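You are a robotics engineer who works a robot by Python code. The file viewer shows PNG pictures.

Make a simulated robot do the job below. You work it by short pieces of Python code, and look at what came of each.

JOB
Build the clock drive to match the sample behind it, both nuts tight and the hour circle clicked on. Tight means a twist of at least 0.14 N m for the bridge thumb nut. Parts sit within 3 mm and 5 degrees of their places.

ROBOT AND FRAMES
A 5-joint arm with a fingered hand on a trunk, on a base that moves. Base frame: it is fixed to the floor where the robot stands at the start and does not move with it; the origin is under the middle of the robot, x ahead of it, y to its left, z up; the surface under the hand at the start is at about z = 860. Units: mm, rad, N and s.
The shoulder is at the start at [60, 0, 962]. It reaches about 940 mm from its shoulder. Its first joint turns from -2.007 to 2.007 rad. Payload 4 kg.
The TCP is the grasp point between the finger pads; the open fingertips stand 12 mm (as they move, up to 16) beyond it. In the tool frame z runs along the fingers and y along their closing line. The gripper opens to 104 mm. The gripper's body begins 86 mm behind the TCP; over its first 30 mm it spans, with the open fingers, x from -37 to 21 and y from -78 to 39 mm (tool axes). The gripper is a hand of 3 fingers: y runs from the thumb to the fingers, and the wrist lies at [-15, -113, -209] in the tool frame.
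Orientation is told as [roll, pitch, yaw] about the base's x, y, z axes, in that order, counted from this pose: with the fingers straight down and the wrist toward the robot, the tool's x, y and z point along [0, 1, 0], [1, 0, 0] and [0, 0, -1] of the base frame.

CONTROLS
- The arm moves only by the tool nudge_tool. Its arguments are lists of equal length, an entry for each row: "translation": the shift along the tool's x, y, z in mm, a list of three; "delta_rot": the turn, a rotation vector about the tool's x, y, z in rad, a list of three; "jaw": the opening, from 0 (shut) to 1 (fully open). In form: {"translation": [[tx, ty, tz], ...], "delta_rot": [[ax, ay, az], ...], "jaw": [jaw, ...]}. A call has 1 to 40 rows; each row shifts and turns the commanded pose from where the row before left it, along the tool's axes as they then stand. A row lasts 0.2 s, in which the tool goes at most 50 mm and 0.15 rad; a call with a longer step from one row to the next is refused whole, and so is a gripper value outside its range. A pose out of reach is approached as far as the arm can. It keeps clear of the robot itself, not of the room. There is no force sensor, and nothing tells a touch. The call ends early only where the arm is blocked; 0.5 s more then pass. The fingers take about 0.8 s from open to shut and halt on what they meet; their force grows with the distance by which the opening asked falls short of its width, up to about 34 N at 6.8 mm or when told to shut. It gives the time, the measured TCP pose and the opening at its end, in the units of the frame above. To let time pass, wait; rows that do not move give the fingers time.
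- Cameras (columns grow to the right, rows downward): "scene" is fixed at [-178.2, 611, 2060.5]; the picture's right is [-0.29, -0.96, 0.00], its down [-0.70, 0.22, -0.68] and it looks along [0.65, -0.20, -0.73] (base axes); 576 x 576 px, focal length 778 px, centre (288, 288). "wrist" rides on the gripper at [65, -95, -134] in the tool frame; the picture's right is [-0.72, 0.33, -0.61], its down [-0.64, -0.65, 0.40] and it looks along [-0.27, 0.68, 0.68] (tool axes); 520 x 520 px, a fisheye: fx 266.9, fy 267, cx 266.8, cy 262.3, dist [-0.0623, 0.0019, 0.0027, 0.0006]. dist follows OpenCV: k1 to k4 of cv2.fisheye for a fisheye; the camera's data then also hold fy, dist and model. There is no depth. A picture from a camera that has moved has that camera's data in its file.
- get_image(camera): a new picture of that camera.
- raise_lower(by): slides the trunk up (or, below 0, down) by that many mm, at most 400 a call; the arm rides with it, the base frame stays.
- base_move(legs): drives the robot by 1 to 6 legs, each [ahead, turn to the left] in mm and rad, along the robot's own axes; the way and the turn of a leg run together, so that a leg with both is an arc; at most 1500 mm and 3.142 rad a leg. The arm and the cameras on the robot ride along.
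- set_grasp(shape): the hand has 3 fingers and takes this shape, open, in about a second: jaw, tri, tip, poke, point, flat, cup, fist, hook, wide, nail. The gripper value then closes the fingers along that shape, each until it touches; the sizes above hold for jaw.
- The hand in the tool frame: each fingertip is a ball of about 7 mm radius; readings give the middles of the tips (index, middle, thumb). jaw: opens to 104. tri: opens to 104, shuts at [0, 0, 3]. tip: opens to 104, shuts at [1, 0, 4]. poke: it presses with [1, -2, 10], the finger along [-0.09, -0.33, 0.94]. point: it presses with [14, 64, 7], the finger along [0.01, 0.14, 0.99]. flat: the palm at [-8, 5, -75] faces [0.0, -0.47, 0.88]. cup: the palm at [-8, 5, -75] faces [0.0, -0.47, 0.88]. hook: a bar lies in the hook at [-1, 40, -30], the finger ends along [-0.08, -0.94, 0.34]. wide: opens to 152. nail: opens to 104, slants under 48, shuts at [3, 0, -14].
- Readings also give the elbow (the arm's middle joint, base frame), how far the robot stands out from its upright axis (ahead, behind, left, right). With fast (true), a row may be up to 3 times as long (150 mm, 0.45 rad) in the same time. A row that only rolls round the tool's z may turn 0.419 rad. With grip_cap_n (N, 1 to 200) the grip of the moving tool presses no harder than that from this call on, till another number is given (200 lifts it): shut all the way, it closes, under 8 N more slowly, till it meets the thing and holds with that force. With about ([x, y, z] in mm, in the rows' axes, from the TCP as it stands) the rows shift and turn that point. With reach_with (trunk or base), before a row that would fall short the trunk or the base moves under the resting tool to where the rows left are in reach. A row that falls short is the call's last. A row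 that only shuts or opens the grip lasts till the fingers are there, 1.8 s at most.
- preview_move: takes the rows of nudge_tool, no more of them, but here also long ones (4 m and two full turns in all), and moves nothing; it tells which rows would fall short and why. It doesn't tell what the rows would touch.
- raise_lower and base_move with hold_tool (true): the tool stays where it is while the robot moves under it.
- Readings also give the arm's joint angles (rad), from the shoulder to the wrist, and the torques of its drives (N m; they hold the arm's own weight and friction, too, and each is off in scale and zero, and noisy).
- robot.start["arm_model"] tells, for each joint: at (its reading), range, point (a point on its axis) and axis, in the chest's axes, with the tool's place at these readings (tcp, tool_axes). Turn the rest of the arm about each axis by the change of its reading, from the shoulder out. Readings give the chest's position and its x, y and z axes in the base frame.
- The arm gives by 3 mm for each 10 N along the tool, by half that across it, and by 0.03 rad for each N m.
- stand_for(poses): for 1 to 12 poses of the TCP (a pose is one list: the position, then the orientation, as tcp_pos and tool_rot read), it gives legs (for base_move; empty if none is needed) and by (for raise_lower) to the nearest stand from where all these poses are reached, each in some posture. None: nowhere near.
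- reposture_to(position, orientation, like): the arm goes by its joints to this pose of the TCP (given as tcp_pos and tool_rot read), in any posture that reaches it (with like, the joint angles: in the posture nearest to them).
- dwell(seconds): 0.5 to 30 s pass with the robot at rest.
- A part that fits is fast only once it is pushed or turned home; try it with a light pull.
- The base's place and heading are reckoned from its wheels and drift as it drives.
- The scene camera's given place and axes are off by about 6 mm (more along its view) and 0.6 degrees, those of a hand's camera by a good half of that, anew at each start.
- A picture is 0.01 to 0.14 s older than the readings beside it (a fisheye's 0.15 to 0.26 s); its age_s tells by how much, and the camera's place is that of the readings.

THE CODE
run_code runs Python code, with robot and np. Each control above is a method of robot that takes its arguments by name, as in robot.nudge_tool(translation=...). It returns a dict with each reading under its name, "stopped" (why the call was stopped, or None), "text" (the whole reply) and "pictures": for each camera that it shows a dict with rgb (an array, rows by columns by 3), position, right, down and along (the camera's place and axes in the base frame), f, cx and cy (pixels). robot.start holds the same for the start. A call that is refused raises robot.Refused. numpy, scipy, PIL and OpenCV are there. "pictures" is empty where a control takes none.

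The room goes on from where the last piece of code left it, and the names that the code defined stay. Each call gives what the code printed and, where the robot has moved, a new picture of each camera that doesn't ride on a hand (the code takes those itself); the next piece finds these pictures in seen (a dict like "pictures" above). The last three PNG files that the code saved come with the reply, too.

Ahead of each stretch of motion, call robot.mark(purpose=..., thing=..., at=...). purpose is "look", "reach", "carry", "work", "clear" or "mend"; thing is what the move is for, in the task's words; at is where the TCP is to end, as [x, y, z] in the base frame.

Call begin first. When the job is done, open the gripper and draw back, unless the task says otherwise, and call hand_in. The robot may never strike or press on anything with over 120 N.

Request:
begin()

```text
The code runs in /workdir/runs/start0.
time_s: 0.0
tcp_pos: [587.5, -333.5, 1202.5]
tool_rot: [0.005, 0.001, -0.595]
gripper_width: 103.6
shape: jaw
fingertips: [[5.6, 58.1, 2.5], [-11.6, 58.9, 3.7], [-0.1, -58.3, 1.6]]
joint angles: [0.588, 0.504, 0.0, 0.67, 0.0, 1.319, 0.009]
joint torques: [0.88, -19.92, -0.41, -6.23, -0.08, -0.85, -0.04]
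elbow: [223.5, -106.0, 1242.6]
trunk travel left (down, up): [-475.0, 515.0]
robot x, y, heading: [-0.2, 3.0, 0.003]
stands out: [650.0, 286.0, 326.0, 392.0]
chest position: [-0.1, -0.1, 960.8]
chest axes: [[1.0, 0.0, 0.0], [0.0, 1.0, 0.0], [0.0, 0.0, 1.0]]
at 0 s; pictures: scene
```

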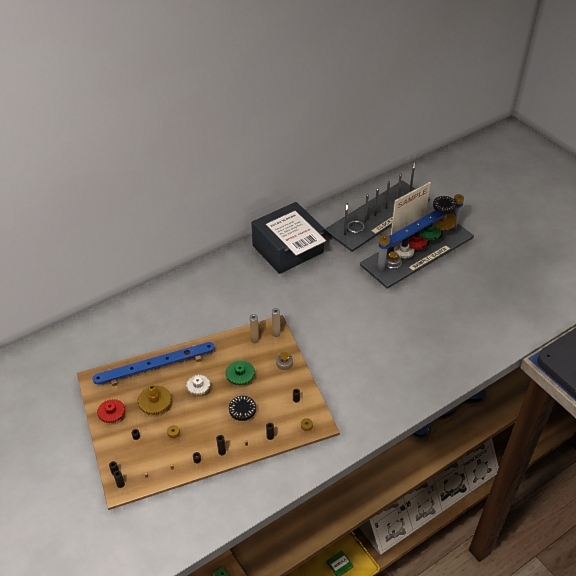

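```python
import numpy as np, cv2, json
from PIL import Image
s=robot.start
for k,v in s.items():
    if k!='pictures': print(k, v)
for k,v in s['pictures'].items():
    print(k,{a:(b if a!='rgb' else b.shape) for a,b in v.items()})
sc=s['pictures']['scene']
def crop(p,x0,y0,x1,y1,z,name):
    im=p['rgb'] if isinstance(p,dict) else p
    c=cv2.resize(im[y0:y1,x0:x1],None,fx=z,fy=z,interpolation=cv2.INTER_CUBIC)
    Image.fromarray(c).save(name)
crop(sc,320,150,490,300,6,'a.png')
crop(sc,70,295,350,515,4,'b.png')
w=robot.get_image(camera='wrist')
print(w.keys())
print({a:(b if a!='rgb' else b.shape) for a,b in w['pictures']['wrist'].items()})
crop(w['pictures']['wrist'],0,0,520,520,2,'c.png')
```

```text
stopped None
text time_s: 0.0
tcp_pos: [587.5, -333.5, 1202.5]
tool_rot: [0.005, 0.001, -0.595]
gripper_width: 103.6
shape: jaw
fingertips: [[5.6, 58.1, 2.5], [-11.6, 58.9, 3.7], [-0.1, -58.3, 1.6]]
joint angles: [0.588, 0.504, 0.0, 0.67, 0.0, 1.319, 0.009]
joint torques: [0.88, -19.92, -0.41, -6.23, -0.08, -0.85, -0.04]
elbow: [223.5, -106.0, 1242.6]
trunk travel left (down, up): [-475.0, 515.0]
robot x, y, heading: [-0.2, 3.0, 0.003]
stands out: [650.0, 286.0, 326.0, 392.0]
chest position: [-0.1, -0.1, 960.8]
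chest axes: [[1.0, 0.0, 0.0], [0.0, 1.0, 0.0], [0.0, 0.0, 1.0]]
time_s 0.0
tcp_pos [587.5, -333.5, 1202.5]
tool_rot [0.005, 0.001, -0.595]
gripper_width 103.6
shape jaw
fingertips [[5.6, 58.1, 2.5], [-11.6, 58.9, 3.7], [-0.1, -58.3, 1.6]]
joint angles [0.588, 0.504, 0.0, 0.67, 0.0, 1.319, 0.009]
joint torques [0.88, -19.92, -0.41, -6.23, -0.08, -0.85, -0.04]
elbow [223.5, -106.0, 1242.6]
trunk travel left (down, up) [-475.0, 515.0]
robot x, y, heading [-0.2, 3.0, 0.003]
stands out [650.0, 286.0, 326.0, 392.0]
chest position [-0.1, -0.1, 960.8]
chest axes [[1.0, 0.0, 0.0], [0.0, 1.0, 0.0], [0.0, 0.0, 1.0]]
arm_model {'at': [0.58835, 0.50492, 0.0, 0.6709, 0.0, 1.32017, 0.0096], 'range': [[-1.95477, 1.95477], [-0.31416, 2.70526], [0.0, 0.0], [0.03491, 2.56563], [0.0, 0.0], [-2.00713, 2.00713], [-3.00197, 3.00197]], 'point': [[60.0, 0.0, -99.9], [60.0, 0.0, 0.1], [100.9, -27.3, 89.2], [223.7, -109.2, 279.0], [298.9, -159.4, 357.2], [484.0, -282.9, 450.0], [519.1, -306.3, 394.1]], 'axis': [[0.0, 0.0, -1.0], [0.5549, 0.8319, 0.0], [0.0, 0.0, 0.0], [0.5549, 0.8319, 0.0], [0.0, 0.0, 0.0], [0.5549, 0.8319, 0.0], [0.5007, -0.334, -0.7986]], 'slides': [False, False, False, False, False, False, False], 'tcp': [587.1, -333.1, 240.9], 'tool_axes': [[0.5612, 0.8276, 0.0057], [0.8277, -0.5612, 0.0], [0.0032, 0.0047, -1.0]]}
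scene {'position': array([-178.2,  611. , 2060.5]), 'right': array([-0.2939, -0.9559,  0.    ]), 'down': array([-0.7012,  0.2156, -0.6796]), 'along': array([ 0.6496, -0.1997, -0.7336]), 'f': 778.1, 'cx': 288.0, 'cy': 288.0, 'age_s': 0.034, 'rgb': (576, 576, 3)}
wrist {'position': array([ 544.5, -226.2, 1336.6]), 'right': array([-0.1351, -0.7819,  0.6085]), 'down': array([-0.8986, -0.1622, -0.4078]), 'along': array([ 0.4177, -0.6018, -0.6807]), 'f': 266.9, 'cx': 266.8, 'cy': 262.3, 'fy': 267.0, 'dist': array([-0.0623,  0.0019,  0.0027,  0.0006]), 'model': 'fisheye', 'age_s': 0.236, 'rgb': (520, 520, 3)}
dict_keys(['stopped', 'text', 'taken', 'pictures'])
{'position': array([ 544.5, -226.2, 1336.6]), 'right': array([-0.1351, -0.7819,  0.6085]), 'down': array([-0.8986, -0.1622, -0.4078]), 'along': array([ 0.4177, -0.6018, -0.6807]), 'f': 266.9, 'cx': 266.8, 'cy': 262.3, 'fy': 267.0, 'dist': array([-0.0623,  0.0019,  0.0027,  0.0006]), 'model': 'fisheye', 'age_s': 0.236, 'rgb': (520, 520, 3)}
at 0 s; pictures: a.png, b.png, c.png
```

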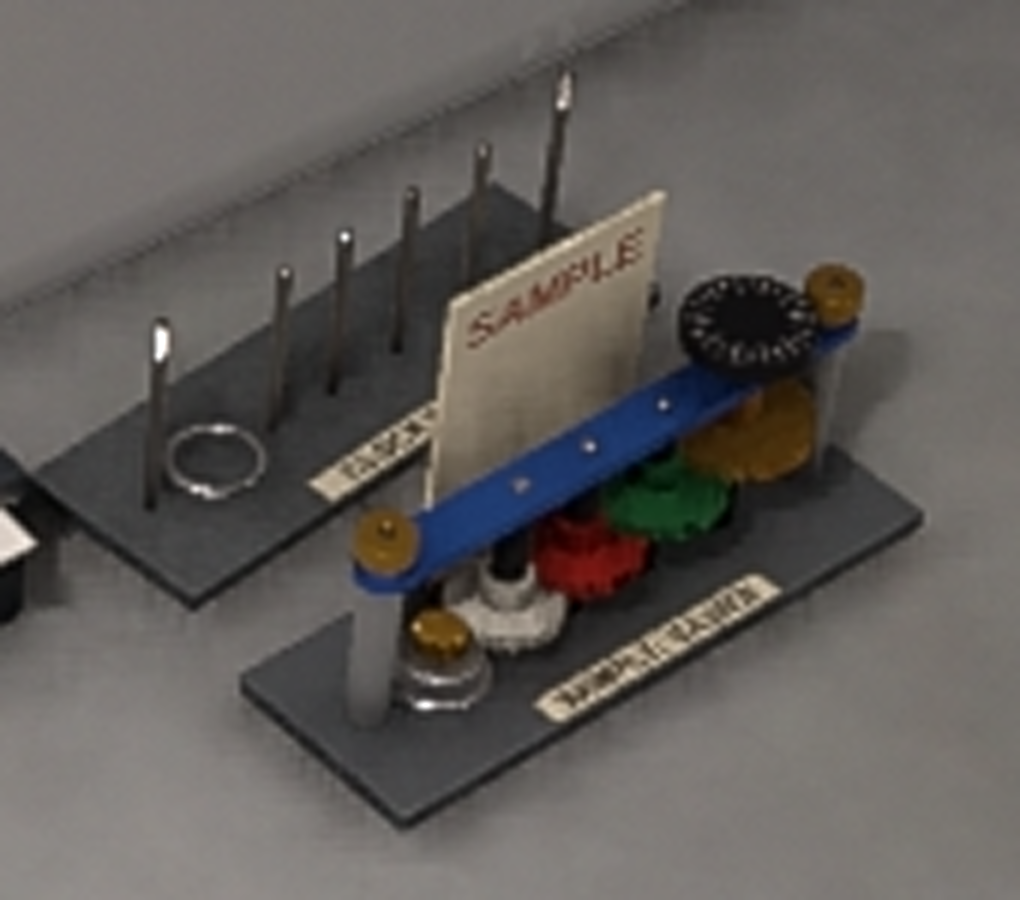

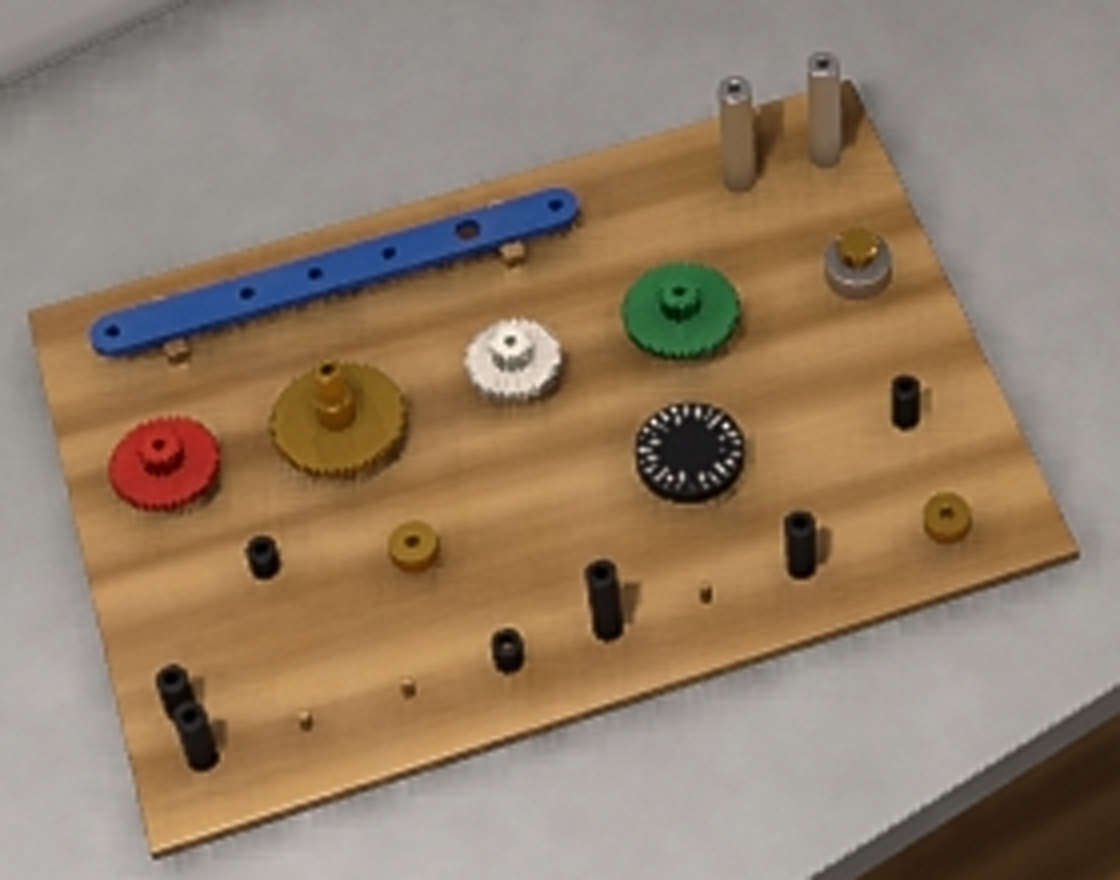

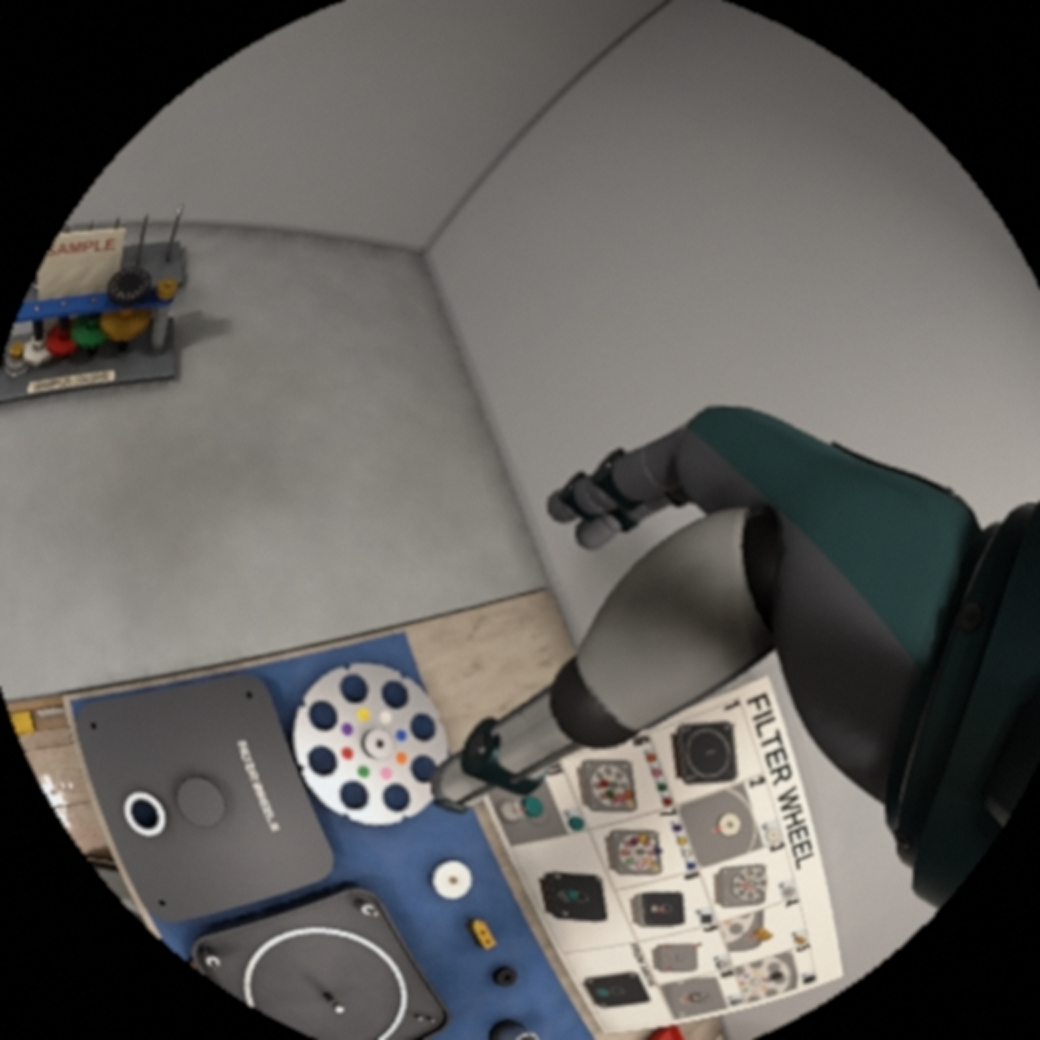

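```python
ims=[robot.get_image(camera='scene')['pictures']['scene']['rgb'].astype(float) for i in range(6)]
print([np.abs(ims[i]-ims[0]).mean() for i in range(6)])
avg=np.mean(ims,0).astype(np.uint8)
def ray(p,u,v):
    if p.get('model')=='fisheye':
        K=np.array([[p['f'],0,p['cx']],[0,p['fy'],p['cy']],[0,0,1.]])
        x=(u-p['cx'])/p['f']; y=(v-p['cy'])/p['fy']
        td=np.hypot(x,y); k=p['dist']; th=td
        for i in range(20):
            f=th*(1+k[0]*th**2+k[1]*th**4+k[2]*th**6+k[3]*th**8)-td
            df=1+3*k[0]*th**2+5*k[1]*th**4+7*k[2]*th**6+9*k[3]*th**8
            th-=f/df
        s=np.sin(th)/td if td>1e-9 else 1
        d=np.array([x*s,y*s,np.cos(th)])
    else:
        d=np.array([(u-p['cx'])/p['f'],(v-p['cy'])/p['f'],1.])
    d=d[0]*np.array(p['right'])+d[1]*np.array(p['down'])+d[2]*np.array(p['along'])
    return np.array(p['position'],float),d/np.linalg.norm(d)
def proj(p,X):
    X=np.asarray(X,float)
    d=X-np.array(p['position'])
    x=d@np.array(p['right']);y=d@np.array(p['down']);z=d@np.array(p['along'])
    if p.get('model')=='fisheye':
        r=np.hypot(x,y); th=np.arctan2(r,z); k=p['dist']
        td=th*(1+k[0]*th**2+k[1]*th**4+k[2]*th**6+k[3]*th**8)
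        return np.stack([p['cx']+p['f']*td*x/r,p['cy']+p['fy']*td*y/r],-1)
    return np.stack([p['cx']+p['f']*x/z,p['cy']+p['f']*y/z],-1)
def onz(p,u,v,z):
    o,d=ray(p,u,v); return o+d*(z-o[2])/d[2]
np.set_printoptions(precision=2,suppress=True,linewidth=160)
def cb(x,y): return (70+(x+.5)/4-.5,295+(y+.5)/4-.5)
def ca(x,y): return (320+(x+.5)/6-.5,150+(y+.5)/6-.5)
for n,(x,y) in dict(b1=(30,312),b2=(853,82),b3=(1079,551),b4=(155,853),red=(165,465),gold=(338,420),white=(514,360),green=(682,312),motor=(858,275),dial=(690,455),nut1=(414,550),nut2=(947,522),p1=(739,180),p2=(826,157),br1=(112,332),br2=(555,206),s1=(264,568),s2=(906,420),s3=(802,568),s4=(608,630),s5=(509,662),s6=(202,760),s7=(176,712),peg1=(306,725),peg2=(408,692),peg3=(706,597)).items():
    print(n,onz(sc,*cb(x,y),868))
for n,(x,y) in dict(B1=(30,473),B2=(195,600),B3=(497,183),P0=(151,508),P1=(274,430),P2=(333,392),P3=(398,351),ring=(216,462),S1=(241,683),S2=(405,820),S3=(922,515)).items():
    print(n,onz(sc,*ca(x,y),868))
crop(avg,240,190,340,285,9,'a.png')
crop(avg,0,0,576,576,2,'b.png')
crop(w['pictures']['wrist'],0,90,130,220,8,'c.png')
```

```text
[np.float64(0.0), np.float64(0.8283832063400206), np.float64(0.8293175716949589), np.float64(0.8278959297839507), np.float64(0.8281531314300411), np.float64(0.8275000803755144)]
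b1 [786.11 733.29 868.  ]
b2 [809.28 318.28 868.  ]
b3 [515.48 301.94 868.  ]
b4 [490.82 716.5  868.  ]
red [680.84 684.66 868.  ]
gold [682.1  604.82 868.  ]
white [691.36 519.86 868.  ]
green [695.19 437.57 868.  ]
motor [691.66 351.37 868.  ]
dial [615.79 454.62 868.  ]
nut1 [603.09 585.14 868.  ]
nut2 [547.18 353.49 868.  ]
p1 [764.81 390.34 868.  ]
p2 [766.26 345.27 868.  ]
br1 [762.93 697.68 868.  ]
br2 [775.5  480.59 868.  ]
s1 [613.5 650.6 868. ]
s2 [605.14 354.52 868.  ]
s3 [543.33 422.39 868.  ]
s4 [538.11 512.17 868.  ]
s5 [535.34 556.96 868.  ]
s6 [527.57 691.37 868.  ]
s7 [553.52 698.52 868.  ]
peg1 [531.01 646.4  868.  ]
peg2 [533.81 601.68 868.  ]
peg3 [541.55 466.94 868.  ]
B1 [1028.15  154.07  868.  ]
B2 [946.11 118.58 868.  ]
B3 [1134.21  -79.43  868.  ]
P0 [996.84 117.24 868.  ]
P1 [1023.61   58.11  868.  ]
P2 [1037.09   28.91  868.  ]
P3 [1051.73   -3.64  868.  ]
ring [1013.36   85.31  868.  ]
S1 [901.31 117.58 868.  ]
S2 [821.56  86.63 868.  ]
S3 [ 909.11 -155.22  868.  ]
at 0 s; pictures: a.png, b.png, c.png
```

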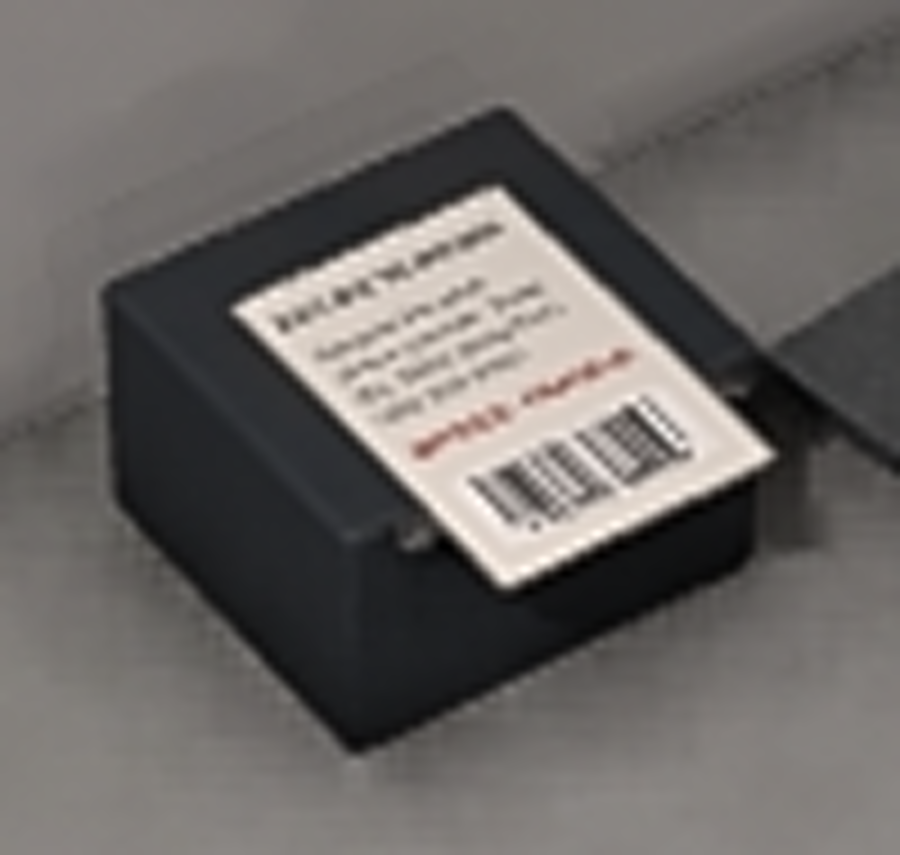

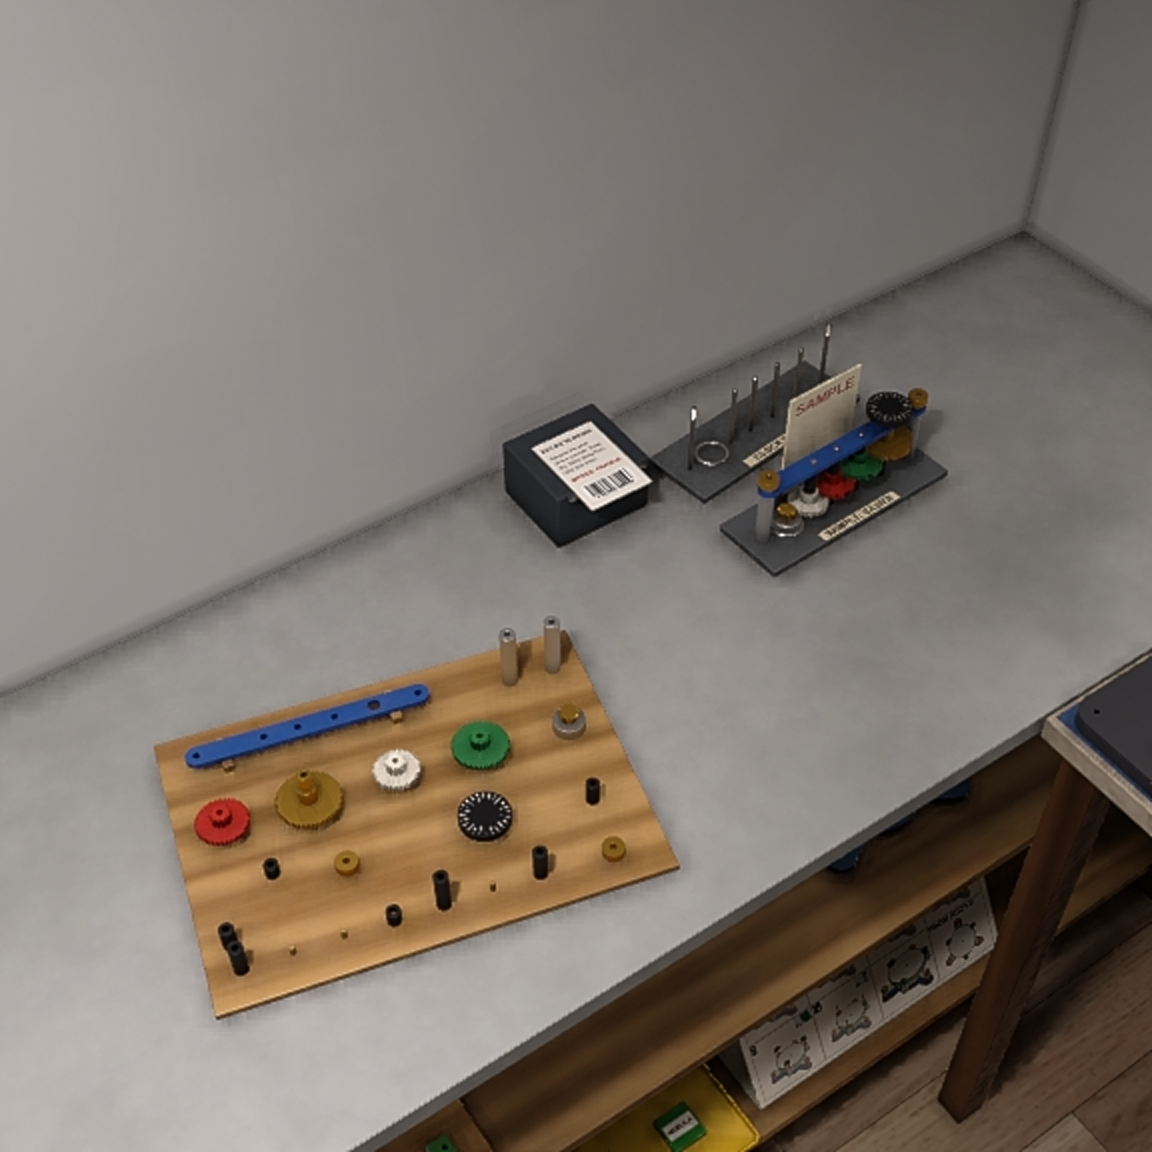

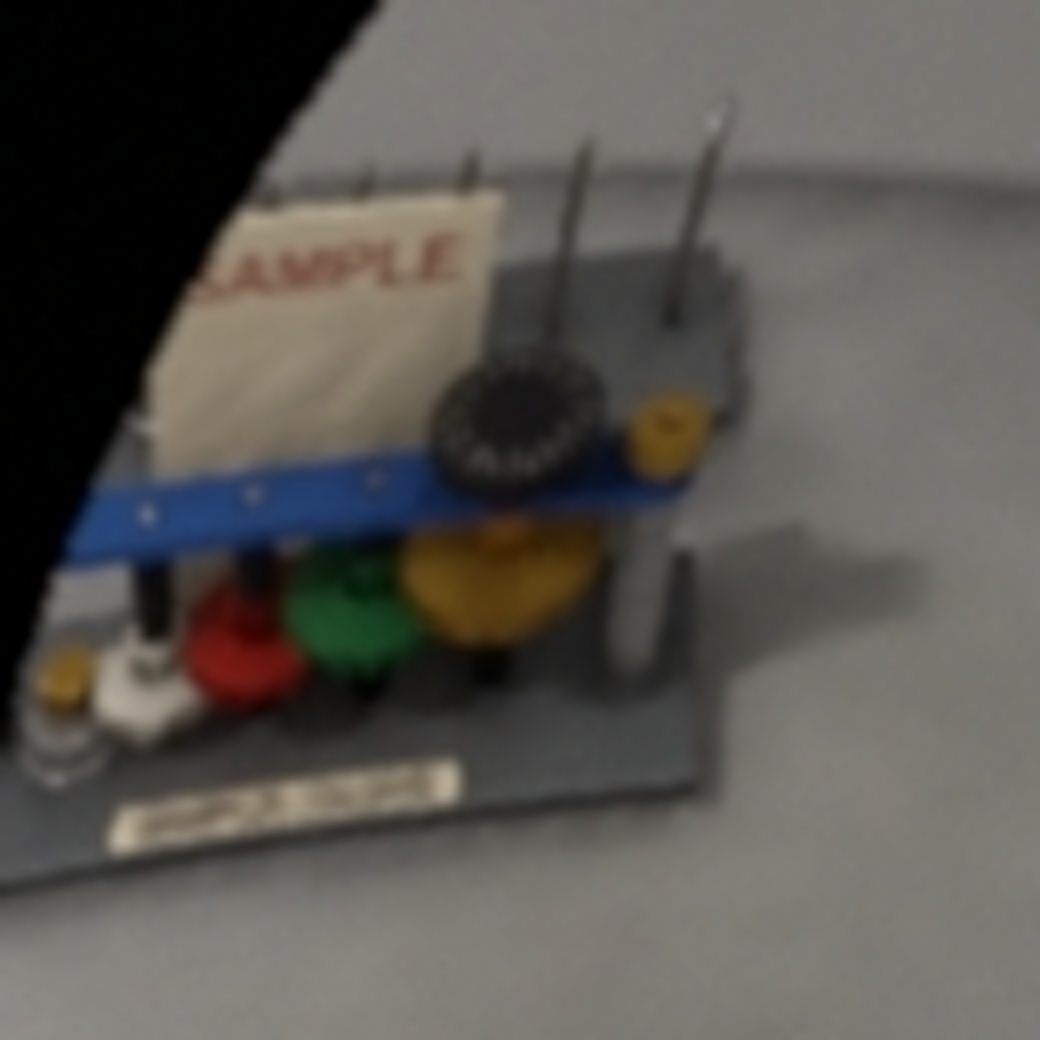

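```python
w0=w['pictures']['wrist']
def tri(obs):
    A=np.zeros((3,3));b=np.zeros(3);R=[]
    for p,u,v in obs:
        o,d=ray(p,u,v);M=np.eye(3)-np.outer(d,d);A+=M;b+=M@o;R.append((o,M))
    X=np.linalg.solve(A,b)
    return X,[round(float(np.linalg.norm(M@(X-o))),2) for o,M in R]
def cw(x,y): return ((x+.5)/8-.5,90+(y+.5)/8-.5)
for n,a,b in [('nutR',(836,284),(668,425)),('dial',(748,318),(520,410)),('postR top',(567,72),(728,98)),('sh4 top',(484,146),(588,140)),('S3',(922,515),(700,785)),('sign',(663,191),(503,192)),('h1',(521,485),(147,513)),('h2',(589,445),(254,494)),('h3',(663,404),(376,482))]:
    print(n,tri([(sc,*ca(*a)),(w0,*cw(*b))]))
for z in (860,):
  for n,(u,v) in dict(e1=(350/2,1150/2),e2=(1050/2,712/2),e3=(700/2,935/2),wall1=(0,695/2),wall2=(1025/2,232/2),tabcorner=(1045/2,722/2),tab2=(1150/2,810/2),tab3=(1150/2,655/2),box1=(560/2,545/2),box2=(648/2,505/2),box3=(507/2,490/2)).items():
    print(n,onz(sc,u,v,z))
print('leg',onz(sc,962/2,1118/2,0))
print('w tab',onz(w0,64/2,698/2,860),onz(w0,546/2,590/2,860),onz(w0,425/2,252/2,860),onz(w0,0,700/2,860))
print(robot.stand_for(poses=[[1050,0,960,0,0,0.0]]))
```

```text
nutR (array([ 959.19, -128.43,  952.9 ]), [5.36, 5.36])
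dial (array([946.29, -86.37, 958.77]), [5.94, 5.94])
postR top (array([1103.1 ,  -85.46,  955.55]), [8.06, 8.06])
sh4 top (array([1084.96,  -44.7 ,  942.83]), [7.72, 7.72])
S3 (array([ 927.9 , -165.28,  854.67]), [4.94, 4.94])
sign (array([ 973.79,  -59.66, 1003.06]), [6.57, 6.57])
h1 (array([906.36,  17.11, 940.69]), [5.94, 5.94])
h2 (array([918.08, -13.98, 941.24]), [6.02, 6.02])
h3 (array([931.15, -48.77, 940.  ]), [5.76, 5.76])
e1 [350.71 633.74 860.  ]
e2 [ 576.93 -103.58  860.  ]
e3 [447.98 306.11 860.  ]
wall1 [898.81 871.7  860.  ]
wall2 [1303.05 -465.59  860.  ]
tabcorner [567.43 -92.95 860.  ]
tab2 [ 447.71 -135.71  860.  ]
tab3 [ 612.03 -235.08  860.  ]
box1 [933.15 287.28 860.  ]
box2 [963.18 177.4  860.  ]
box3 [1031.51  319.12  860.  ]
leg [ 527.86 -157.12    0.  ]
w tab [ 580.56 -108.28  860.  ] [ 746.52 -651.82  860.  ] [1337.93 -491.79  860.  ] [565.22 -36.37 860.  ]
{'stopped': None, 'text': 'legs: [[225.0, 0.0]]\nby: 200.0', 'legs': [[225.0, 0.0]], 'by': 200.0, 'pictures': {}}
at 0 s; pictures: scene
```

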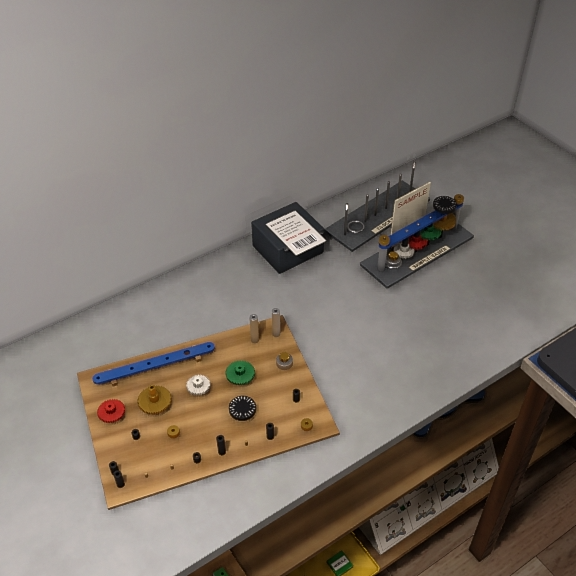

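```python
import time
from scipy.spatial.transform import Rotation as Rot, Slerp
from scipy.optimize import least_squares
AM=robot.start['arm_model']
R0=np.array([[0,1,0],[1,0,0],[0,0,-1.]]).T
def rpy2R(r): return Rot.from_euler('xyz',r).as_matrix()@R0
def R2rpy(R): return Rot.from_matrix(R@R0.T).as_euler('xyz')
print(rpy2R(s['tool_rot']).T, AM['tool_axes'])
def fk(q):
    R=np.array(AM['tool_axes']).T; U,_,V=np.linalg.svd(R);R=U@V; p=np.array(AM['tcp'],float)
    for j in (6,5,3,1,0):
        a=np.array(AM['axis'][j]);a/=np.linalg.norm(a);c=np.array(AM['point'][j])
        Q=Rot.from_rotvec(a*(q[j]-AM['at'][j])).as_matrix()
        p=c+Q@(p-c);R=Q@R
    return p,R
for q in ([0,0,0,0,0,0,0],[0,np.pi/2,0,0,0,0,0],[0,np.pi/2,0,0.1,0,0.9,0]): print(fk(q))
for tr,dr in [([0,0,0],[0,0,0.3]),([200,0,0],[0,0,0]),([0,200,0],[0,0,0]),([0,0,50],[0,0,0]),([0,0,0],[0.3,0,0]),([0,0,0],[0,0,0.03])]:
    r=robot.preview_move(translation=[tr],delta_rot=[dr],jaw=[1.0]); print(tr,dr,r)
for n,(x,y) in dict(a=(64,698),b=(100,830),c=(190,960),d=(546,590),e=(580,660)).items():
    X=onz(w0,x/2,y/2,860); print(n,X,'n,t',X[:2]@[.956,.293],X[:2]@[-.293,.956])
```

```text
[[ 0.56  0.83  0.  ]
 [ 0.83 -0.56 -0.  ]
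 [ 0.    0.   -1.  ]] [[0.5612, 0.8276, 0.0057], [0.8277, -0.5612, 0.0], [0.0032, 0.0047, -1.0]]
(array([ 95.09,  15.05, 929.41]), array([[ 0. , -0.8,  0.6],
       [ 1. , -0. , -0. ],
       [ 0. ,  0.6,  0.8]]))
(array([989.31,  15.13, -34.99]), array([[-0. ,  0.6,  0.8],
       [ 1. ,  0. , -0. ],
       [-0. ,  0.8, -0.6]]))
(array([ 853.45,   15.12, -252.47]), array([[-0.  ,  1.  , -0.07],
       [ 1.  ,  0.  , -0.  ],
       [-0.  , -0.07, -1.  ]]))
[0, 0, 0] [0, 0, 0.3] {'stopped': None, 'text': 'would fall short: row 1 (row 1: the arm is stretched; short by 2.0 mm and 0.279 rad; no clear posture reaches the last pose from here; it does with the tool turned by [-0.052, -0.524, 0.0] rad about the base axes; with reach_with the robot looks for a place from which the rows are in reach)\nfingertips at the last pose, as now bent (base frame): [[628.0, -375.0, 1200.0], [615.0, -386.0, 1199.0], [550.0, -287.0, 1201.0]]', 'would fall short': 'row 1 (row 1: the arm is stretched; short by 2.0 mm and 0.279 rad; no clear posture reaches the last pose from here; it does with the tool turned by [-0.052, -0.524, 0.0] rad about the base axes; with reach_with the robot looks for a place from which the rows are in reach)', 'fingertips at the last pose, as now bent (base frame)': [[628.0, -375.0, 1200.0], [615.0, -386.0, 1199.0], [550.0, -287.0, 1201.0]], 'pictures': {}}
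[200, 0, 0] [0, 0, 0] {'stopped': None, 'text': 'would fall short: row 1 (row 1: the arm is stretched; short by 165.0 mm and 0.035 rad; no clear posture reaches the last pose from here; it does with the tool turned by [0.105, -0.506, 0.0] rad about the base axes; with reach_with the robot looks for a place from which the rows are in reach)\nfingertips at the last pose, as now bent (base frame): [[751.0, -195.0, 1201.0], [742.0, -210.0, 1200.0], [651.0, -134.0, 1202.0]]', 'would fall short': 'row 1 (row 1: the arm is stretched; short by 165.0 mm and 0.035 rad; no clear posture reaches the last pose from here; it does with the tool turned by [0.105, -0.506, 0.0] rad about the base axes; with reach_with the robot looks for a place from which the rows are in reach)', 'fingertips at the last pose, as now bent (base frame)': [[751.0, -195.0, 1201.0], [742.0, -210.0, 1200.0], [651.0, -134.0, 1202.0]], 'pictures': {}}
[0, 200, 0] [0, 0, 0] {'stopped': None, 'text': 'would fall short: row 1 (row 1: the arm is stretched; short by 176.0 mm and 0.0 rad; no clear posture reaches the last pose from here; with reach_with the robot looks for a place from which the rows are in reach)\nfingertips at the last pose, as now bent (base frame): [[804.0, -473.0, 1200.0], [795.0, -488.0, 1199.0], [704.0, -412.0, 1201.0]]', 'would fall short': 'row 1 (row 1: the arm is stretched; short by 176.0 mm and 0.0 rad; no clear posture reaches the last pose from here; with reach_with the robot looks for a place from which the rows are in reach)', 'fingertips at the last pose, as now bent (base frame)': [[804.0, -473.0, 1200.0], [795.0, -488.0, 1199.0], [704.0, -412.0, 1201.0]], 'pictures': {}}
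[0, 0, 50] [0, 0, 0] {'stopped': None, 'text': 'every row is in reach\nfingertips at the last pose, as now bent (base frame): [[639.0, -360.0, 1150.0], [630.0, -375.0, 1149.0], [538.0, -300.0, 1151.0]]', 'every row is in reach': '', 'fingertips at the last pose, as now bent (base frame)': [[639.0, -360.0, 1150.0], [630.0, -375.0, 1149.0], [538.0, -300.0, 1151.0]], 'pictures': {}}
[0, 0, 0] [0.3, 0, 0] {'stopped': None, 'text': 'would fall short: row 1 (row 1: the arm is stretched; short by 1.0 mm and 0.227 rad; the last pose is in reach with the trunk moved by 200.0 mm; with reach_with the robot looks for a place from which the rows are in reach)\nfingertips at the last pose, as now bent (base frame): [[636.0, -359.0, 1183.0], [627.0, -373.0, 1181.0], [540.0, -301.0, 1218.0]]', 'would fall short': 'row 1 (row 1: the arm is stretched; short by 1.0 mm and 0.227 rad; the last pose is in reach with the trunk moved by 200.0 mm; with reach_with the robot looks for a place from which the rows are in reach)', 'fingertips at the last pose, as now bent (base frame)': [[636.0, -359.0, 1183.0], [627.0, -373.0, 1181.0], [540.0, -301.0, 1218.0]], 'pictures': {}}
[0, 0, 0] [0, 0, 0.03] {'stopped': None, 'text': 'every row is in reach\nfingertips at the last pose, as now bent (base frame): [[638.0, -362.0, 1200.0], [629.0, -377.0, 1199.0], [539.0, -299.0, 1201.0]]', 'every row is in reach': '', 'fingertips at the last pose, as now bent (base frame)': [[638.0, -362.0, 1200.0], [629.0, -377.0, 1199.0], [539.0, -299.0, 1201.0]], 'pictures': {}}
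a [ 580.56 -108.28  860.  ] n,t 523.2851189414007 -273.623461110526
b [ 470.57 -136.89  860.  ] n,t 409.75225424465685 -268.7416034471177
c [ 352.01 -197.67  860.  ] n,t 278.60630174811484 -292.11284090962715
d [ 746.52 -651.82  860.  ] n,t 522.6906098680033 -841.8698270409895
e [ 655.75 -690.71  860.  ] n,t 424.5218662044969 -852.4554574381202
at 0 s; pictures: scene
```

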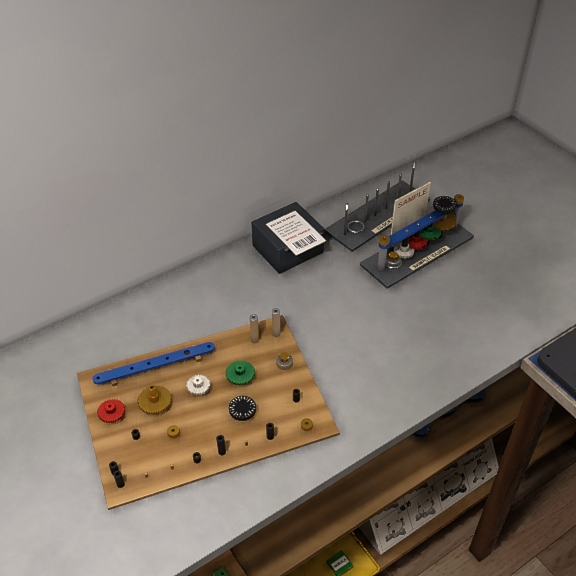

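```python
def tips_prev(tr,dr=[0,0,0]):
    r=robot.preview_move(translation=[list(map(float,tr))],delta_rot=[list(map(float,dr))],jaw=[1.0])
    return np.array(r['fingertips at the last pose, as now bent (base frame)'])
def cmd_pose(st):
    L=3000
    T=[(tips_prev(np.eye(3)[i]*L).mean(0)-tips_prev(-np.eye(3)[i]*L).mean(0))/(2*L) for i in range(3)]
    R=np.array(T).T;U,_,V=np.linalg.svd(R);R=U@V
    rng=np.random.default_rng(0);P=[]
    ft=np.array(st['fingertips'])
    for i in range(12):
        d=rng.uniform(-5,5,3)
        P.append((tips_prev(d)-(ft+d)@R.T).mean(0))
    return np.mean(P,0),R
t0=time.time();pc,Rc=cmd_pose(s);print(time.time()-t0,pc,R2rpy(Rc)*1000)
np.set_printoptions(precision=4)
print(Rc.T)
a_tool=np.array(AM['tool_axes'])@np.array(AM['axis'][6]);print(a_tool)
print(np.array(AM['tool_axes'])@(np.array(AM['point'][5])-AM['tcp']))
r=robot.get_image(camera='wrist');print(r['text'],r['taken'])
print([m for m in dir(robot) if not m.startswith('_')])
```

```text
Traceback (most recent call last):
  File "code5", line 15, in <module>
    t0=time.time();pc,Rc=cmd_pose(s);print(time.time()-t0,pc,R2rpy(Rc)*1000)
                         ~~~~~~~~^^^
  File "code5", line 7, in cmd_pose
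    T=[(tips_prev(np.eye(3)[i]*L).mean(0)-tips_prev(-np.eye(3)[i]*L).mean(0))/(2*L) for i in range(3)]
        ~~~~~~~~~^^^^^^^^^^^^^^^^
  File "code5", line 3, in tips_prev
    r=robot.preview_move(translation=[list(map(float,tr))],delta_rot=[list(map(float,dr))],jaw=[1.0])
Refused: 3000.0 is not a number from -1500 to 1500
at 0 s; pictures: none, as the robot has not moved
```

```python
def cmd_pose(st,n=12):
    L=1500
    T=[(tips_prev(np.eye(3)[i]*L).mean(0)-tips_prev(-np.eye(3)[i]*L).mean(0))/(2*L) for i in range(3)]
    R=np.array(T).T;U,_,V=np.linalg.svd(R);R=U@V
    rng=np.random.default_rng(0);P=[]
    ft=np.array(st['fingertips'])
    for i in range(n):
        d=rng.uniform(-5,5,3)
        P.append((tips_prev(d)-(ft+d)@R.T).mean(0))
    return np.mean(P,0),R
t0=time.time();pc,Rc=cmd_pose(s);print(time.time()-t0,pc,R2rpy(Rc)*1000)
np.set_printoptions(precision=4)
print(Rc.T)
a_tool=np.array(AM['tool_axes'])@np.array(AM['axis'][6]);print(a_tool)
print(np.array(AM['tool_axes'])@(np.array(AM['point'][5])-AM['tcp']))
r=robot.get_image(camera='wrist');print(r['text'],r['taken'])
print([m for m in dir(robot) if not m.startswith('_')])
```

```text
3.6229050159454346 [ 587.22 -332.63 1202.34] [   5.67   -0.02 -595.91]
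[[ 0.5613  0.8276  0.0057]
 [ 0.8276 -0.5613  0.    ]
 [ 0.0032  0.0047 -1.    ]]
[0.     0.6019 0.7986]
[ -15.1223 -113.5081 -209.194 ]
taken 
['Refused', 'start']
at 0 s; pictures: scene
```

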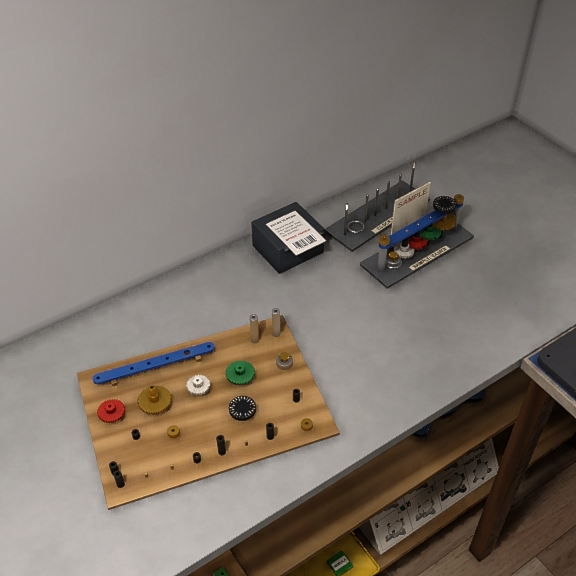

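```python
from scipy.interpolate import CubicSpline, PchipInterpolator
a_tool=np.array([0,0.6018,0.7986]);a_tool/=np.linalg.norm(a_tool)
w_tool=np.array([-15.12,-113.5,-209.2])
ST=dict(s); G=dict(pc=pc.copy(),Rc=Rc.copy(),jaw=1.0,S=np.array([60.,0,961.]),hd=0.0,th=0.,rho=0.0096)
LOG=[]
def Rz(a): return Rot.from_rotvec([0,0,a]).as_matrix()
def Ry(a): return Rot.from_rotvec([0,a,0]).as_matrix()
def orient(p,th=0.,rho=0.,S=None):
    S=G['S'] if S is None else S
    L=Ry(-th)@R0@Rot.from_rotvec(a_tool*rho).as_matrix()
    wl=L@w_tool; d=np.asarray(p[:2])-S[:2]; r=np.hypot(*d)
    phi=np.arctan2(d[1],d[0])+np.arcsin(wl[1]/r)
    return Rz(phi)@L
def decomp(R):
    a=R@a_tool; phi=np.arctan2(a[1],a[0]); th=np.arctan2(np.hypot(a[0],a[1]),-a[2])-np.arctan2(a_tool[1],a_tool[2])
    Q=(Rz(phi)@Ry(-th)@R0).T@R
    return phi,th,Rot.from_matrix(Q).as_rotvec()@a_tool
def wreach(p,th=0,rho=0,S=None):
    S=G['S'] if S is None else S
    return np.linalg.norm(np.asarray(p)+orient(p,th,rho,S)@w_tool-S)
def upd(r):
    global ST
    ST=dict(r); LOG.append({k:v for k,v in r.items() if k not in('pictures','text')})
    if r.get('stopped'): print('STOPPED',r['stopped'])
    return r
def rows_from(poses,p=None,R=None):
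    p=G['pc'] if p is None else p; R=G['Rc'] if R is None else R
    T=[];D=[]
    for q,Q in poses:
        T.append((R.T@(q-p)).tolist());D.append(Rot.from_matrix(R.T@Q).as_rotvec().tolist());p,R=q,Q
    return T,D
def plan(wps,v=45.,wmax=0.12,ease=True,nmin=1):
    # wps: list of [x,y,z,th,rho,jaw]
    W=np.array([[*G['pc'],G['th'],G['rho'],G['jaw']]]+[list(x) for x in wps],float)
    d=np.maximum(np.linalg.norm(np.diff(W[:,:3],axis=0),axis=1)/v,np.linalg.norm(np.diff(W[:,3:5],axis=0),axis=1)/wmax)+1e-3
    u=np.r_[0,np.cumsum(d)]
    f=PchipInterpolator(u,W) if len(W)>2 else (lambda x:W[0]+np.outer(x/u[-1],W[1]-W[0]))
    n=max(nmin,int(np.ceil(u[-1])))
    while True:
        k=np.arange(n)+.5
        sp=np.minimum(1,np.minimum(k+.3,n-k+.3)/2.2) if ease else np.ones(n)
        X=f(np.cumsum(sp)/sp.sum()*u[-1])
        poses=[(x[:3],orient(x[:3],x[3],x[4])) for x in X]
        T,D=rows_from(poses)
        if np.linalg.norm(T,axis=1).max()<=min(49.5,v*1.1) and np.linalg.norm(D,axis=1).max()<=0.148: break
        n+=1
    return X,poses,T,D
def go(wps,v=45.,wmax=0.12,ease=True,nmin=1,cap=None,dry=False,quiet=False):
    X,poses,T,D=plan(wps,v,wmax,ease,nmin)
    J=np.clip(X[:,5],0,1).tolist()
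    if dry:
        r=robot.preview_move(translation=T[:40],delta_rot=D[:40],jaw=J[:40]);print(len(T),'rows;',r['text'].split('\n')[0]);return r
    for i in range(0,len(T),40):
        kw=dict(grip_cap_n=cap) if cap else {}
        r=upd(robot.nudge_tool(translation=T[i:i+40],delta_rot=D[i:i+40],jaw=J[i:i+40],**kw))
        j=min(i+40,len(T))-1
        G.update(pc=poses[j][0].copy(),Rc=poses[j][1].copy(),th=X[j,3],rho=X[j,4],jaw=J[j])
        if r.get('stopped'): print(r['text']);break
    if not quiet: rep()
    return r
def rep():
    e=np.array(ST['tcp_pos'])-G['pc']; er=Rot.from_matrix(rpy2R(ST['tool_rot'])@G['Rc'].T).as_rotvec()
    print('t',ST['time_s'],'tcp',ST['tcp_pos'],'err',e.round(1),'rot err',(er*1000).round(0),'w',ST['gripper_width'],'chest z',ST['chest position'][2],'tq',ST['joint torques'])
PICS={}
def snap(name,n=3):
    ps=[robot.get_image(camera='wrist')['pictures']['wrist'] for i in range(n)]
    p=dict(ps[-1]); p['f32']=np.mean([q['rgb'].astype(np.float32) for q in ps],0); p['rgb']=p['f32'].round().astype(np.uint8)
    p['st']={k:v for k,v in ST.items() if k not in('pictures','text')}; p['pc']=G['pc'].copy();p['Rc']=G['Rc'].copy()
    PICS[name]=p; return p
print(decomp(Rc),decomp(orient(pc,0,0.0096)))
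tgt=[535,130,1202,0,0,1.0]
go([tgt],dry=True)
robot.mark(purpose='look',thing='sample and the room in front of the counter',at=tgt[:3])
r=go([tgt]);print(r['text'])
print(cmd_pose(ST)[0],G['pc'])
p=snap('v1');crop(p,0,0,520,520,2,'a.png')
```

```text
(np.float64(-0.5883850170529661), np.float64(4.526316701558564e-05), np.float64(0.009418713461801547)) (np.float64(-0.5876410803050717), np.float64(0.0), np.float64(0.009600000000000048))
12 rows; every row is in reach
t 3.0 tcp [532.6, 130.9, 1200.9] err [-2.4  0.9 -1.1] rot err [ 1. -2.  2.] w 103.6 chest z 960.8 tq [0.35, -12.47, -0.12, -6.46, -0.11, -0.92, -0.02]
time_s: 3.0
tcp_pos: [532.6, 130.9, 1200.9]
tool_rot: [0.001, -0.002, 0.238]
gripper_width: 103.6
shape: jaw
fingertips: [[5.6, 58.1, 2.5], [-11.6, 58.9, 3.7], [-0.1, -58.3, 1.6]]
joint angles: [-0.239, 0.0, 0.0, 1.367, 0.0, 1.127, 0.0]
joint torques: [0.35, -12.47, -0.12, -6.46, -0.11, -0.92, -0.02]
elbow: [95.6, 9.2, 1298.7]
joints allow a turn about the tool's z of: [0.0, 0.0]
trunk travel left (down, up): [-475.0, 515.0]
robot x, y, heading: [-0.2, 3.0, 0.003]
stands out: [612.0, 286.0, 326.0, 326.0]
chest position: [-0.1, 0.0, 960.8]
chest axes: [[1.0, 0.0, 0.0], [0.0, 1.0, -0.0001], [0.0, 0.0001, 1.0]]
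[ 534.5858  130.0231 1201.8789] [ 535.  130. 1202.]
at 3 s; pictures: scene, a.png
```

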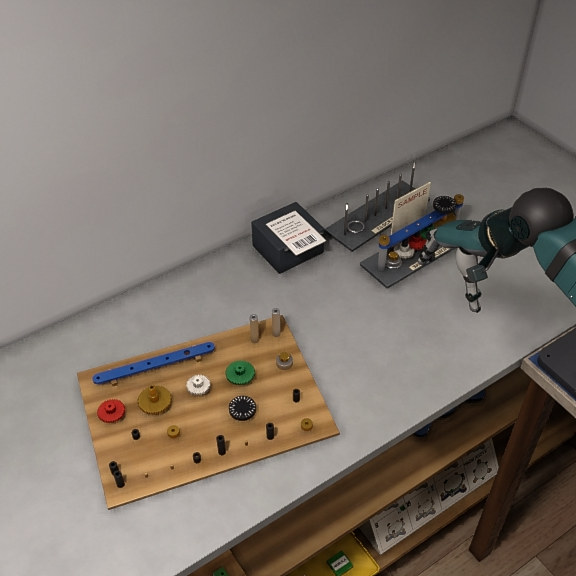

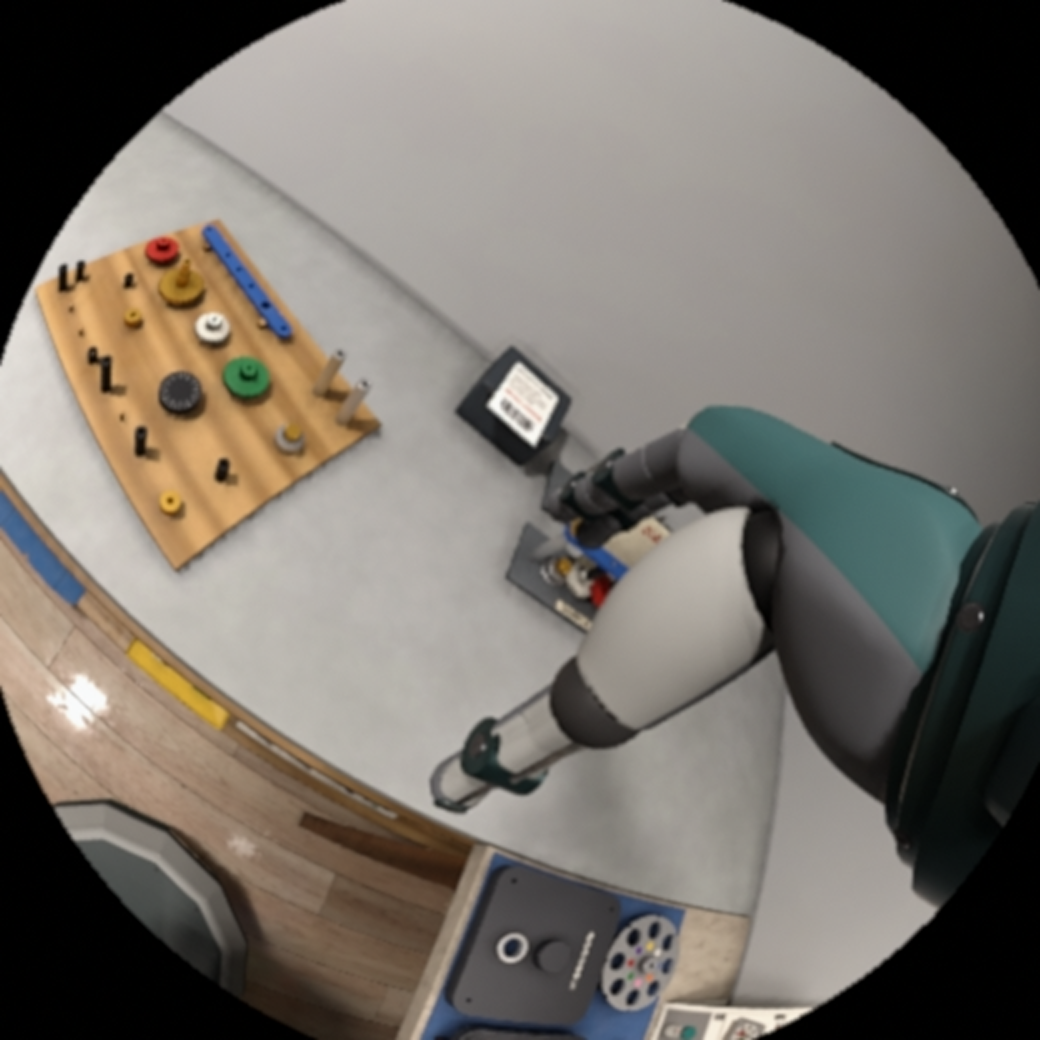

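```python
p=PICS['v1']
crop(p,0,370,260,520,4,'a.png')
np.set_printoptions(precision=1)
NT=np.array([[.956,.293],[-.293,.956]])
for z in (30,100,200,300):
    print(z,[onz(p,x/2,y/2,z)[:2] for x,y in [(55,803),(112,801),(175,835),(215,885),(245,940),(245,990)]])
for n,(x,y,z) in dict(leg=(300,826,0),leg2=(306,812,0),shelf=(130,655,100),edge=(200,690,860),tabc=(480,845,860),tab2=(400,1035,860)).items():
    X=onz(p,x/2,y/2,z);print(n,X,NT@X[:2])
# floor plan
def plan_view(p,z,x0,x1,y0,y1,sc_=1.0):
    xs=np.arange(x1,x0,-1/sc_);ys=np.arange(y1,y0,-1/sc_)
    Y,X=np.meshgrid(ys,xs);P=np.stack([X,Y,np.full_like(X,z)],-1)
    uv=proj(p,P).astype(np.float32)
    return cv2.remap(p['rgb'],uv[...,0],uv[...,1],cv2.INTER_CUBIC)
im=plan_view(p,0,-100,900,-500,500)
for k in range(0,1001,100):
    cv2.line(im,(k,0),(k,1000),(255,255,0),1);cv2.line(im,(0,k),(1000,k),(255,255,0),1)
    cv2.putText(im,str(500-k),(k+2,12),0,.4,(255,0,0));cv2.putText(im,str(900-k),(2,k-2),0,.4,(255,0,0))
Image.fromarray(im).save('b.png')
```

```text
30 [array([ 55.4, 292.7]), array([196.8, 207.2]), array([269.6,  54.8]), array([247.1, -90.2]), array([ 178. , -232.4]), array([  47.1, -319.5])]
100 [array([ 75.2, 286.2]), array([209. , 205.3]), array([277.9,  61.1]), array([256.6, -76.1]), array([ 191.2, -210.7]), array([  67.4, -293.2])]
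200 [array([103.5, 276.9]), array([226.5, 202.6]), array([289.8,  70.1]), array([270.2, -56. ]), array([ 210.1, -179.7]), array([  96.4, -255.5])]
300 [array([131.8, 267.6]), array([244. , 199.9]), array([301.7,  79. ]), array([283.8, -36. ]), array([ 229. , -148.8]), array([ 125.3, -217.9])]
leg [ 537.6 -143.9    0. ] [ 471.8 -295. ]
leg2 [ 578.3 -130.5    0. ] [ 514.6 -294.2]
shelf [478.9 415.7 100. ] [579.7 257.1]
edge [482.  203.3 860. ] [520.4  53.2]
tabc [575.3 -91.3 860. ] [ 523.2 -255.8]
tab2 [ 335.7 -158.4  860. ] [ 274.6 -249.8]
at 3 s; pictures: a.png, b.png
```

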